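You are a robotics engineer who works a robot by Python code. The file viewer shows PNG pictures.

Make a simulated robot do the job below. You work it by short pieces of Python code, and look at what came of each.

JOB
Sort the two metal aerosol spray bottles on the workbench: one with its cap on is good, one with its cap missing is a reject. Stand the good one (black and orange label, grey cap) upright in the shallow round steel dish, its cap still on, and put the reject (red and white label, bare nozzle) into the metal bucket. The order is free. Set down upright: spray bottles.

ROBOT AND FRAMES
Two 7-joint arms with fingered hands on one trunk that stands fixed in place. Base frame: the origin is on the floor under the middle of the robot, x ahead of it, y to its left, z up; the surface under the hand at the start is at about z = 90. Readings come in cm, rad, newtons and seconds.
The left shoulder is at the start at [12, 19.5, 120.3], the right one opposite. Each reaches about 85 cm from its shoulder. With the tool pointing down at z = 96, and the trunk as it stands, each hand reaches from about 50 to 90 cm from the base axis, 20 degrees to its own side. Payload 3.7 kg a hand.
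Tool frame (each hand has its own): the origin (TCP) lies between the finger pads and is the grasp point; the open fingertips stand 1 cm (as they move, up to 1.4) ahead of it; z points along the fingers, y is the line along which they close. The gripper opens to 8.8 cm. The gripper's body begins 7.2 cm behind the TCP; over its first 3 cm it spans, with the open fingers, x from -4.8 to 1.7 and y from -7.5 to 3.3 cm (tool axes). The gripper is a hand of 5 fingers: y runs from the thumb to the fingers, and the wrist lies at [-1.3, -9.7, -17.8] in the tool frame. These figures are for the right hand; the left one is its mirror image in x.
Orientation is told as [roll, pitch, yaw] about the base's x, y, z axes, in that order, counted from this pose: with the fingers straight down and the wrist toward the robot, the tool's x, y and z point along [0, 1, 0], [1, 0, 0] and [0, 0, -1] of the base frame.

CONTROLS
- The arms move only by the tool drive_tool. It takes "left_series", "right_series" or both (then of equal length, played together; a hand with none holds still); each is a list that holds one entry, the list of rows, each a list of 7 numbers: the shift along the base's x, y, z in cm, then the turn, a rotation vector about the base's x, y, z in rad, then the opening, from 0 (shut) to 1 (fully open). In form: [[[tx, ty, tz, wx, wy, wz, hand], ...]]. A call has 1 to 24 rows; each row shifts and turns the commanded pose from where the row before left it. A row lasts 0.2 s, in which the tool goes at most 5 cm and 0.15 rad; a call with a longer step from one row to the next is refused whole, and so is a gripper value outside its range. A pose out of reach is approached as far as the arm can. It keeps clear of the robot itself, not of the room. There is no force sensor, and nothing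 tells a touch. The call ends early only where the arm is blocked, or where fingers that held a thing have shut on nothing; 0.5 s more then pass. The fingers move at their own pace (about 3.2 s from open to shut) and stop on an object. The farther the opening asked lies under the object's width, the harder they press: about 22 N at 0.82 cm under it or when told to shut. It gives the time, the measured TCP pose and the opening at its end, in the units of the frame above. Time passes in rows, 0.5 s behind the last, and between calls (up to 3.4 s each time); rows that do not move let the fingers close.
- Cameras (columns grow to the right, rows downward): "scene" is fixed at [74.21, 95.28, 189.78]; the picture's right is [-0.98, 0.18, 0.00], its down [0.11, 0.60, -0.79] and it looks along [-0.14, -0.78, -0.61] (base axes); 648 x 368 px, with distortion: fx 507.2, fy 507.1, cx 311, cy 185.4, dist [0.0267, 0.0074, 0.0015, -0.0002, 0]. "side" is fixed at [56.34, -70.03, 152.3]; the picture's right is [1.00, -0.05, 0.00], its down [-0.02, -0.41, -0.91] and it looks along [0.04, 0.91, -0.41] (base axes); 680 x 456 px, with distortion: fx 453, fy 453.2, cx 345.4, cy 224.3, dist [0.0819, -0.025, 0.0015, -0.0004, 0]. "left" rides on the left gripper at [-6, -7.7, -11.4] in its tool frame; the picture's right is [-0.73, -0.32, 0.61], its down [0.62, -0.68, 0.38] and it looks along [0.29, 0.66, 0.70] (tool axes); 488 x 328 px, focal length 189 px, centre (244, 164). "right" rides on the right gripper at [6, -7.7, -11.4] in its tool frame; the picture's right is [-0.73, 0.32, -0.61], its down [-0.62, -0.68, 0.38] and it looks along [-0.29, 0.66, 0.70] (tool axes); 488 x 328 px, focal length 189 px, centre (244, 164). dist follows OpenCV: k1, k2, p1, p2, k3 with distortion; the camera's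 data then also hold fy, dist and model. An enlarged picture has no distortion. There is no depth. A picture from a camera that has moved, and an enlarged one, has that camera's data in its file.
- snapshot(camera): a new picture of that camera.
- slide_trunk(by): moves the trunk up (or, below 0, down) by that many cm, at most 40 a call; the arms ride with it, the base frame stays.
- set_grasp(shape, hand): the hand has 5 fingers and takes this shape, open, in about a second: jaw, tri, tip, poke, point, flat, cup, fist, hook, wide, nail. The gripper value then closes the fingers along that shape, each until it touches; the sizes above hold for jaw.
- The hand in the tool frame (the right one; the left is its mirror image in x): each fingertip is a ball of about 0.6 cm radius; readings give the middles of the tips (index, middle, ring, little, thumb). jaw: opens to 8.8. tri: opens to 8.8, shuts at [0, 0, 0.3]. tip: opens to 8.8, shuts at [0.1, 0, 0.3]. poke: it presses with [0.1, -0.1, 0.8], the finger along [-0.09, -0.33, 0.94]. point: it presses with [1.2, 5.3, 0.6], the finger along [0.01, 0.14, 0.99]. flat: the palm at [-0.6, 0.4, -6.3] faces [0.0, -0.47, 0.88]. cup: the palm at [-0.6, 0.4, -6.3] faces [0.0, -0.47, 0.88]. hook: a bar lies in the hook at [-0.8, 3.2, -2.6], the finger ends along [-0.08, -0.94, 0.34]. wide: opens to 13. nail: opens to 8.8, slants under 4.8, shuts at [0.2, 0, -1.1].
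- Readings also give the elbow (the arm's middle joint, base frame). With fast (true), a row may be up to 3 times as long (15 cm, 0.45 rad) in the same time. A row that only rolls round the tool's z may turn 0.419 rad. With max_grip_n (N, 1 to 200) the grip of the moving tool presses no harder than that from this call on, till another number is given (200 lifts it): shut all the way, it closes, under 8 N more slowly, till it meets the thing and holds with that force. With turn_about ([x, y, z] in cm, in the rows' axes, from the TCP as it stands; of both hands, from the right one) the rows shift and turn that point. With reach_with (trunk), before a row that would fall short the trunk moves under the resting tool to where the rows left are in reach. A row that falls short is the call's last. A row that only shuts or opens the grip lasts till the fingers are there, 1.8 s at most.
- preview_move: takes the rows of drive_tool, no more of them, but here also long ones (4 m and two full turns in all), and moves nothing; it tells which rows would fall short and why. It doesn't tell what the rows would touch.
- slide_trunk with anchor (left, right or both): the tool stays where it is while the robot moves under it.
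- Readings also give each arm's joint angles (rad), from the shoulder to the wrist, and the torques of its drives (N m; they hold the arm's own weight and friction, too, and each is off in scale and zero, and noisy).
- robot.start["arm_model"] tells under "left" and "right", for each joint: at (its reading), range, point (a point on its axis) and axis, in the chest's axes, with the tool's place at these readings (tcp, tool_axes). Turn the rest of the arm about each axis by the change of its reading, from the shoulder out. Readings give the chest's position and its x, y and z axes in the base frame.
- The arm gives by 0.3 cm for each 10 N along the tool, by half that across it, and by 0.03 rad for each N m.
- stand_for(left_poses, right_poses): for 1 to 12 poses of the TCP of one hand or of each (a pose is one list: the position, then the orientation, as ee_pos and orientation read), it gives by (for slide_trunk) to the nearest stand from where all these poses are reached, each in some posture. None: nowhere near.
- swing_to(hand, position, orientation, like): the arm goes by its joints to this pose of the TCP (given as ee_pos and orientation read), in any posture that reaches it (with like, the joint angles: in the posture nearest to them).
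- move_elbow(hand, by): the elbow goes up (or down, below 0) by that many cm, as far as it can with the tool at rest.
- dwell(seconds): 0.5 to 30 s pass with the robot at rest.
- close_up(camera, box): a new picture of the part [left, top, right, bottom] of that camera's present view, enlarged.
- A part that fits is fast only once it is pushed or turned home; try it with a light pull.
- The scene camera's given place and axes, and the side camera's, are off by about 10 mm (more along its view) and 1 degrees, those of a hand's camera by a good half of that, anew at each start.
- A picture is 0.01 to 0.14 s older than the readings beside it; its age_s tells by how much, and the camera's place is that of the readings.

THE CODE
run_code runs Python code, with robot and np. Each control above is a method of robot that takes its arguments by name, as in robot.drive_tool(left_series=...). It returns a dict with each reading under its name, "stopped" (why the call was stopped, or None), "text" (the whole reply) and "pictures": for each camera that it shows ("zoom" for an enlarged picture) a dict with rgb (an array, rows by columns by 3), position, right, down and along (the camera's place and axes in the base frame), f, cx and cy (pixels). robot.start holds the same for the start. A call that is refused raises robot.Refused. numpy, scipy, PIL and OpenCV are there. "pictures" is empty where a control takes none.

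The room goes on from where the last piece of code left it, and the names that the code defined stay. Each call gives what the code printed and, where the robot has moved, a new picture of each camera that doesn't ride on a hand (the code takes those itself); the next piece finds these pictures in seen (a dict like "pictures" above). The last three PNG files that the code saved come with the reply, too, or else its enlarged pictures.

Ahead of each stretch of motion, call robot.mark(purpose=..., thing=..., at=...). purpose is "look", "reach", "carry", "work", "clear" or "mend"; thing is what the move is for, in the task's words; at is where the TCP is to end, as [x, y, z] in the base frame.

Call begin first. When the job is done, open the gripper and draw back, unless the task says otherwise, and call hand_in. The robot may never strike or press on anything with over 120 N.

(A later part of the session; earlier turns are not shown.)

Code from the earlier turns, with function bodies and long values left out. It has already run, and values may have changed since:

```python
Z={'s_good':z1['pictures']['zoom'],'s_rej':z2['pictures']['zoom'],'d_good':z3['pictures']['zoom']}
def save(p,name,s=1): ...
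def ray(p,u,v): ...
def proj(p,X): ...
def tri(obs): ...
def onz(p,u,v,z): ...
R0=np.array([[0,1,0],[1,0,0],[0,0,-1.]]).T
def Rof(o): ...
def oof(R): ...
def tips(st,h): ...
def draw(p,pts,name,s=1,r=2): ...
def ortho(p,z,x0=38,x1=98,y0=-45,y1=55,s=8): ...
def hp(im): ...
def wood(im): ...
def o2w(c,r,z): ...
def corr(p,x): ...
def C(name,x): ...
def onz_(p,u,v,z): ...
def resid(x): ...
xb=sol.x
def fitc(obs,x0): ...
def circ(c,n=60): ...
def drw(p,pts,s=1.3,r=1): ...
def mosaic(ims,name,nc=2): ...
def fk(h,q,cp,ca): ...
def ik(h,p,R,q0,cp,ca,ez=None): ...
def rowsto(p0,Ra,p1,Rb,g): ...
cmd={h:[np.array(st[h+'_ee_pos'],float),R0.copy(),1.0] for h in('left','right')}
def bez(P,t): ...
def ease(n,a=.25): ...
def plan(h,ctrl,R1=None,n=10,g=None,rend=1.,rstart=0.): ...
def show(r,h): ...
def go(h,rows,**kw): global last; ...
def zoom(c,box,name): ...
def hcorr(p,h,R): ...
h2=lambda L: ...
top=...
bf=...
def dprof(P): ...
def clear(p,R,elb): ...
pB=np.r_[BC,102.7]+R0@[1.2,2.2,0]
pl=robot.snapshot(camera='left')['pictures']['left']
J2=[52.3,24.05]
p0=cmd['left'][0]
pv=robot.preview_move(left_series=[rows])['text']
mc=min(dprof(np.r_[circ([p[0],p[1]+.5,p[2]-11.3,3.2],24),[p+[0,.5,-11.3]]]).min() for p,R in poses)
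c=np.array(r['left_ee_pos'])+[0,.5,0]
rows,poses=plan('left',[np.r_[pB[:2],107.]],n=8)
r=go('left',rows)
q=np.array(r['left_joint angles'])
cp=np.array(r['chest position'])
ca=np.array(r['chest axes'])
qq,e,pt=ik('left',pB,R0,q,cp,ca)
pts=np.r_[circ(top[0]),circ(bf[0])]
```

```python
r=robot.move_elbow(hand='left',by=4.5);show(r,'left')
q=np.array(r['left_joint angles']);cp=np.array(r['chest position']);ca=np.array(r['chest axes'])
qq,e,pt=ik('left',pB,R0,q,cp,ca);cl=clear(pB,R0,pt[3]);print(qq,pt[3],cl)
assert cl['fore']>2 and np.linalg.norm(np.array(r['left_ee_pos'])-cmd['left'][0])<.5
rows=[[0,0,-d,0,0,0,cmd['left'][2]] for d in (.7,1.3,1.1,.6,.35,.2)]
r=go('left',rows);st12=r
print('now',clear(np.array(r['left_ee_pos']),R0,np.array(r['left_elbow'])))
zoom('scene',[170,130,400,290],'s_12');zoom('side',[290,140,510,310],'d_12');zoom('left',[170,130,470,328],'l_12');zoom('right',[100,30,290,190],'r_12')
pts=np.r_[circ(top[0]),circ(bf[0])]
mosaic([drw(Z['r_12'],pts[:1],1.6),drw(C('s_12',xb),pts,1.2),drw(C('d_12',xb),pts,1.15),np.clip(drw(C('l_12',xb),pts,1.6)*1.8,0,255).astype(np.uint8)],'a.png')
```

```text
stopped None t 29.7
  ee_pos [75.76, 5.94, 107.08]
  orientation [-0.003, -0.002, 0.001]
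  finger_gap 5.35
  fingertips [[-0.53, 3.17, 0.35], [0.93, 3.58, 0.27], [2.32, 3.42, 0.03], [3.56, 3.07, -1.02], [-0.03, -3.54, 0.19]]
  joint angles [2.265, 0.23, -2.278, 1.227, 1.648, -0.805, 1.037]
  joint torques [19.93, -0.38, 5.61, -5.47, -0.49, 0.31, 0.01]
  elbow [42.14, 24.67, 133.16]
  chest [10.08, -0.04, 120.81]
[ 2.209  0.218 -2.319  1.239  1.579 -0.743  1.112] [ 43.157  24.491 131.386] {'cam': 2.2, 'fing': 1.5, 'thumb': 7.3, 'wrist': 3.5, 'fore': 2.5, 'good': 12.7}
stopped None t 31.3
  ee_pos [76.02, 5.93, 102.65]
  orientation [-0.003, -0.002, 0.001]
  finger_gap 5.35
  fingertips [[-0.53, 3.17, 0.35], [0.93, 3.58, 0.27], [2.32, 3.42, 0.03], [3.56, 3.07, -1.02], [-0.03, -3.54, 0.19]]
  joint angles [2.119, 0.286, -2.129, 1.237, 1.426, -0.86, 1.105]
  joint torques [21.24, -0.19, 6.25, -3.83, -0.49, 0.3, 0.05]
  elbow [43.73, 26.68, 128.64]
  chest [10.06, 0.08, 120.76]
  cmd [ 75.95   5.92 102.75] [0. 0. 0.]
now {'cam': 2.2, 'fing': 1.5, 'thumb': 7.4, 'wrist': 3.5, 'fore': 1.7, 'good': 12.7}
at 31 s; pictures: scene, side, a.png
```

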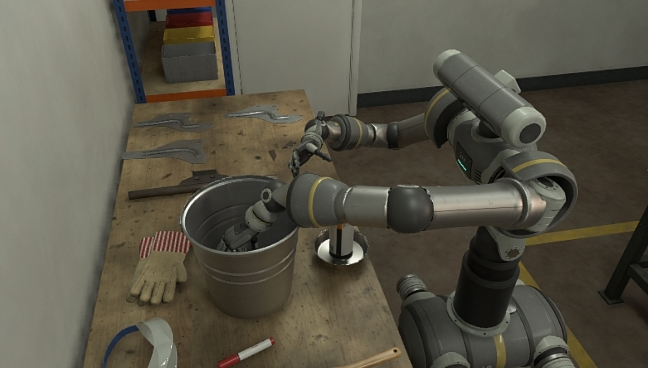

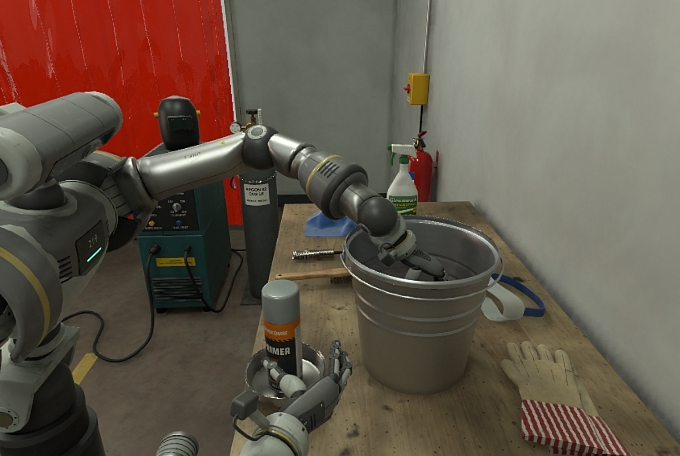

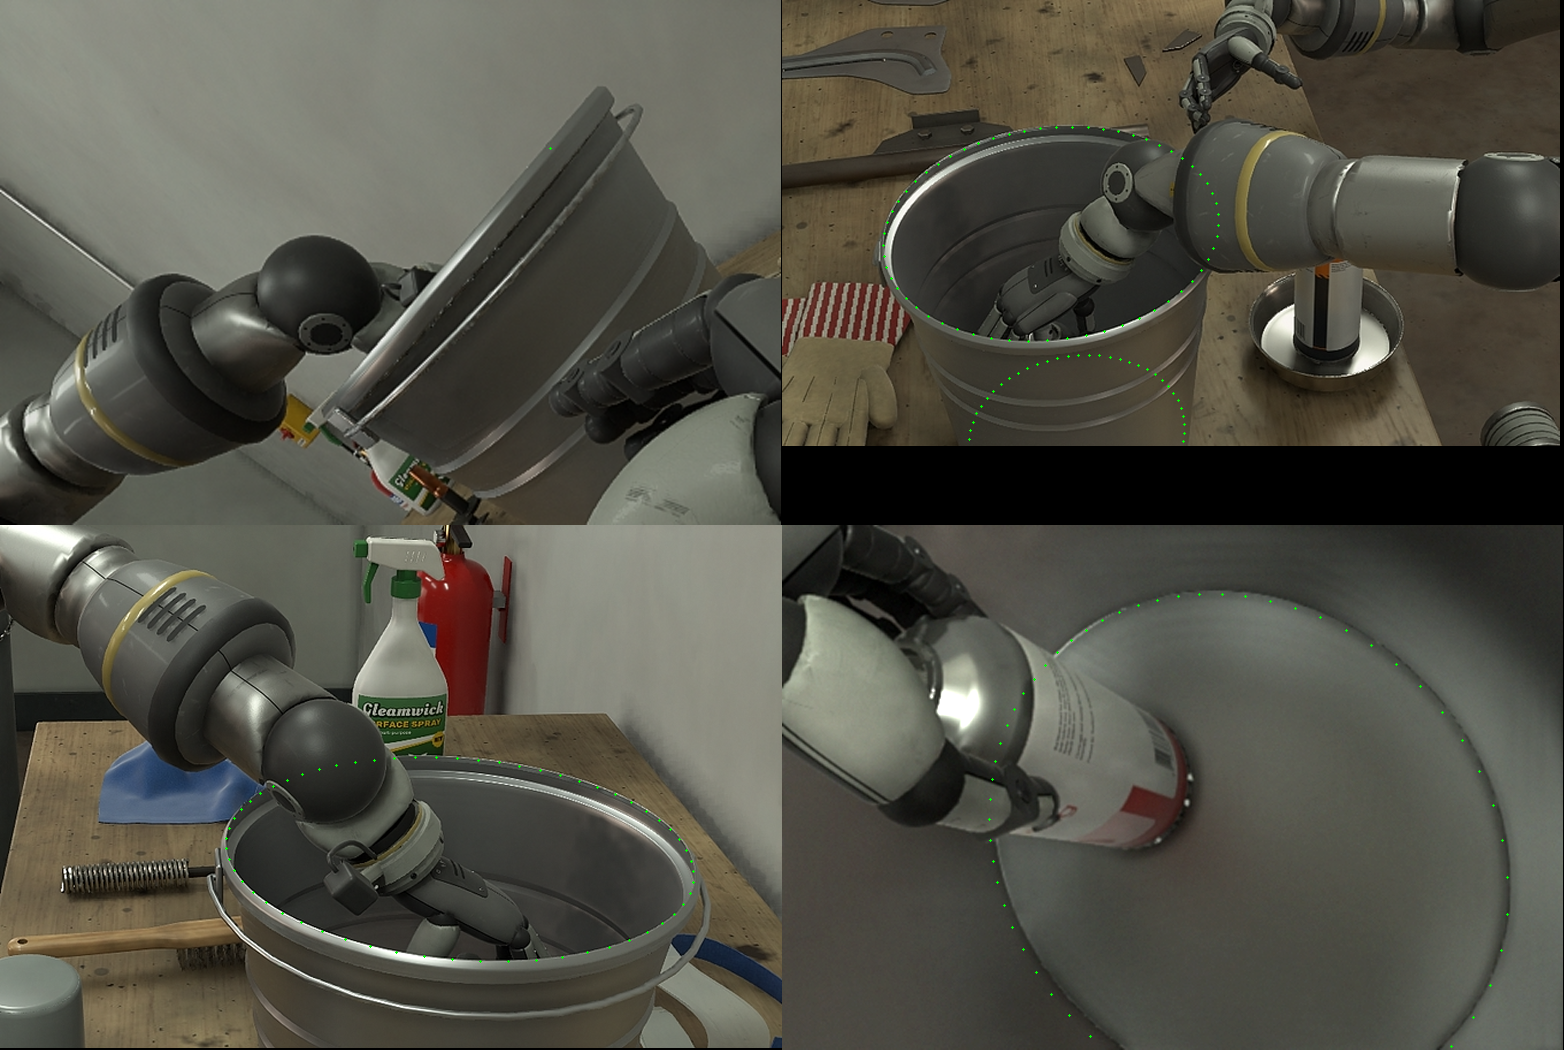

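```python
r=go('left',[[0,0,-d,0,0,0,cmd['left'][2]] for d in (.3,.2)]);st13=r
print('now',clear(np.array(r['left_ee_pos']),R0,np.array(r['left_elbow'])))
zoom('left',[170,130,470,328],'l_13');zoom('right',[100,30,290,190],'r_13')
mosaic([drw(Z['r_13'],pts[:1],1.6),np.clip(drw(C('l_13',xb),pts,1.6)*1.8,0,255).astype(np.uint8)],'a.png')
```

```text
stopped None t 32.2
  ee_pos [76.02, 5.98, 102.37]
  orientation [-0.003, -0.003, 0.001]
  finger_gap 5.33
  fingertips [[-0.42, 3.14, 0.3], [0.93, 3.58, 0.27], [2.34, 3.35, 0.04], [3.56, 3.07, -1.02], [-0.21, -3.46, 0.3]]
  joint angles [2.112, 0.286, -2.131, 1.237, 1.417, -0.855, 1.11]
  joint torques [18.53, -0.23, 5.14, -3.75, -0.29, -0.08, -0.05]
  elbow [43.65, 26.2, 128.6]
  chest [10.01, 0.09, 120.78]
  cmd [ 75.95   5.92 102.25] [0. 0. 0.]
now {'cam': 2.2, 'fing': 1.4, 'thumb': 7.3, 'wrist': 3.3, 'fore': 1.6, 'good': 12.5}
at 32 s; pictures: scene, side, a.png
```

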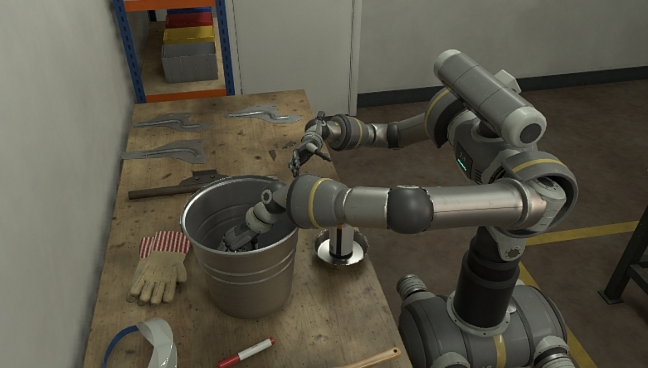

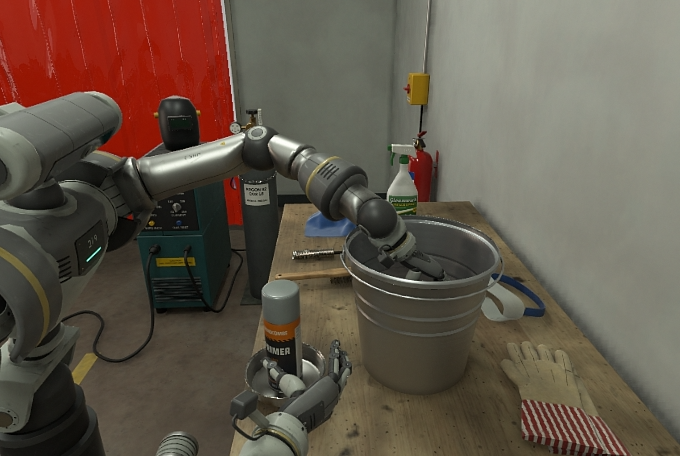

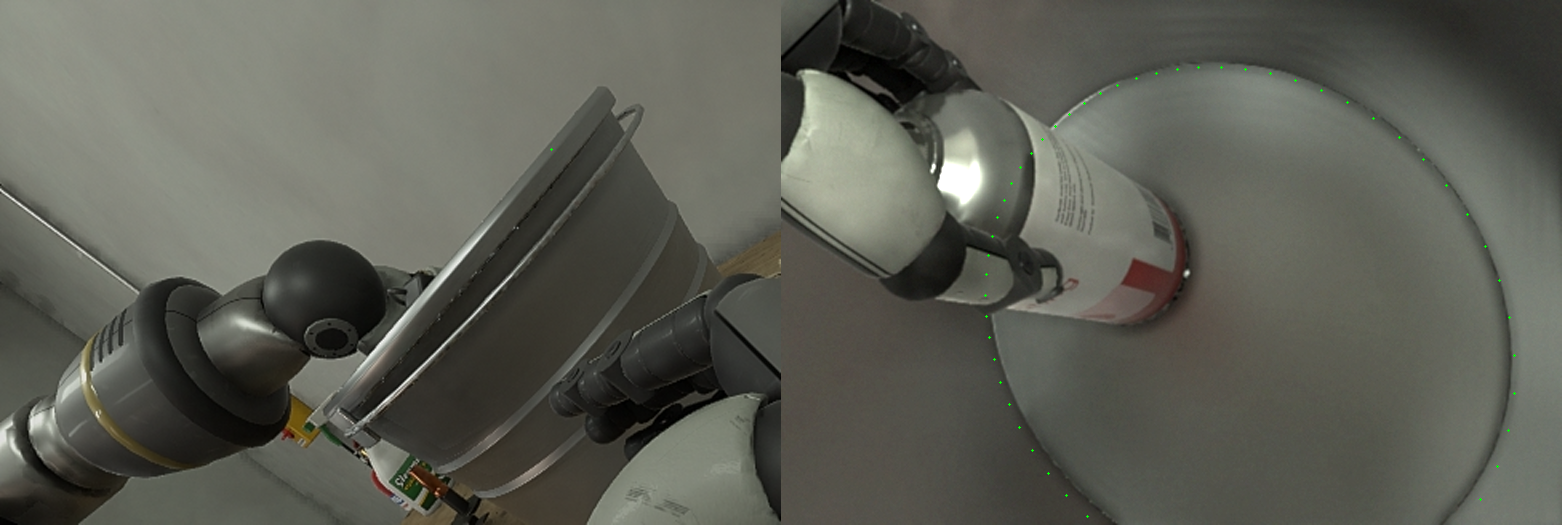

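```python
p0=cmd['left'][0];end=np.array([69,11,133.])
rows,poses=plan('left',[p0+[0,0,12],p0+[0,0,20],p0+[0,0,28],end],n=12,g=.93)
for p,R in poses: print(p.round(1),end=' ')
rows=[[0,0,0,0,0,0,.93]]+rows
for w in rows[-5:]: w[6]=1.0
pv=robot.preview_move(left_series=[rows])['text'];print(pv)
assert pv.startswith('every')
robot.mark(purpose="clear",thing="reject spray bottle standing in the metal bucket",at=[float(v) for v in end])
r=go('left',rows);st14=r
Z['l_14']=robot.snapshot(camera='left')['pictures']['left'];zoom('left',[270,170,430,300],'l_14z');zoom('scene',[170,160,400,320],'s_14');zoom('side',[220,260,380,420],'d_14')
K=[75.9,6.4]
pts=np.r_[circ(K+[91.2,3.2],20),circ(K+[103.8,3.2],20),[K+[107]]]
mosaic([drw(C('l_14',xb),pts[-1:],1.6),np.clip(drw(C('l_14z',xb),pts,1.6)*1.6,0,255).astype(np.uint8),drw(C('s_14',xb),pts[-1:],1.2),drw(C('d_14',xb),pts[-1:],1.15)],'a.png')
```

```text
[ 76.    5.9 102.3] [ 75.9   5.9 102.9] [ 75.9   5.9 104.8] [ 75.9   5.9 108. ] [ 75.9   5.9 111.8] [ 75.9   6.  115.6] [ 75.7   6.1 119.4] [ 75.3   6.4 123.1] [ 74.5   7.  126.8] [ 72.9   8.2 130. ] [ 70.9   9.6 132. ] [ 69.5  10.6 132.8] [ 69.  11. 133.] every row is in reach
left fingertips at the last pose, as now bent (base frame): [[72.2, 10.6, 132.7], [72.6, 11.9, 132.7], [72.3, 13.3, 133.0], [72.1, 14.5, 134.0], [65.5, 10.8, 132.7]]
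stopped None t 36.4
  ee_pos [68.93, 11.05, 132.94]
  orientation [-0.003, -0.002, 0.001]
  finger_gap 8.33
  fingertips [[-0.53, 4.8, 0.2], [0.9, 5.0, 0.36], [2.27, 5.08, -0.01], [3.57, 4.75, -1.56], [-0.03, -4.98, 0.08]]
  joint angles [2.555, 0.408, -1.894, 1.171, 1.768, -1.346, 0.73]
  joint torques [14.86, -1.85, 4.98, -4.07, -0.25, 0.24, -0.03]
  elbow [36.27, 30.15, 141.27]
  chest [10.23, -0.01, 120.65]
  cmd [ 69.  11. 133.] [0. 0. 0.]
at 36 s; pictures: scene, side, a.png
```

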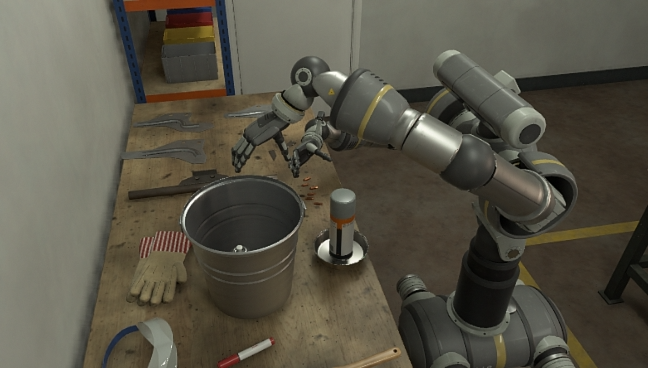

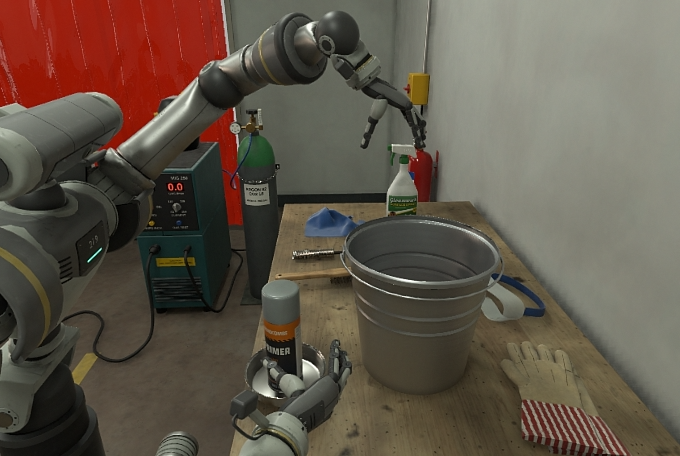

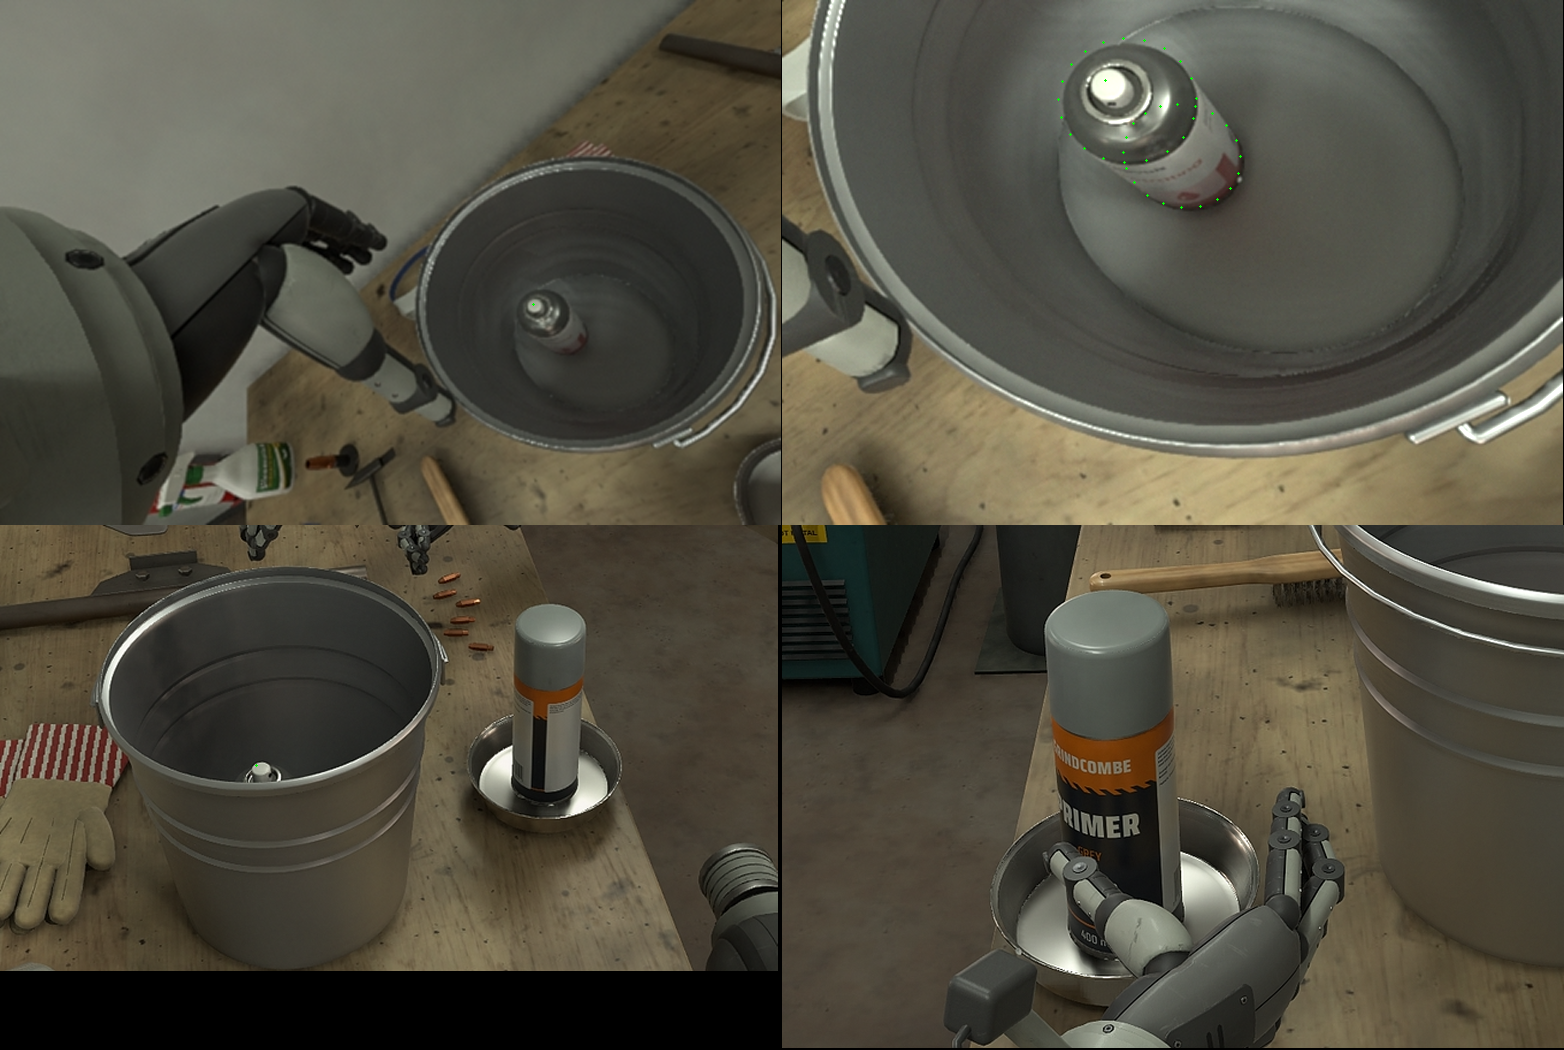

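Request:
hand_in()

```text
Handed in.
```

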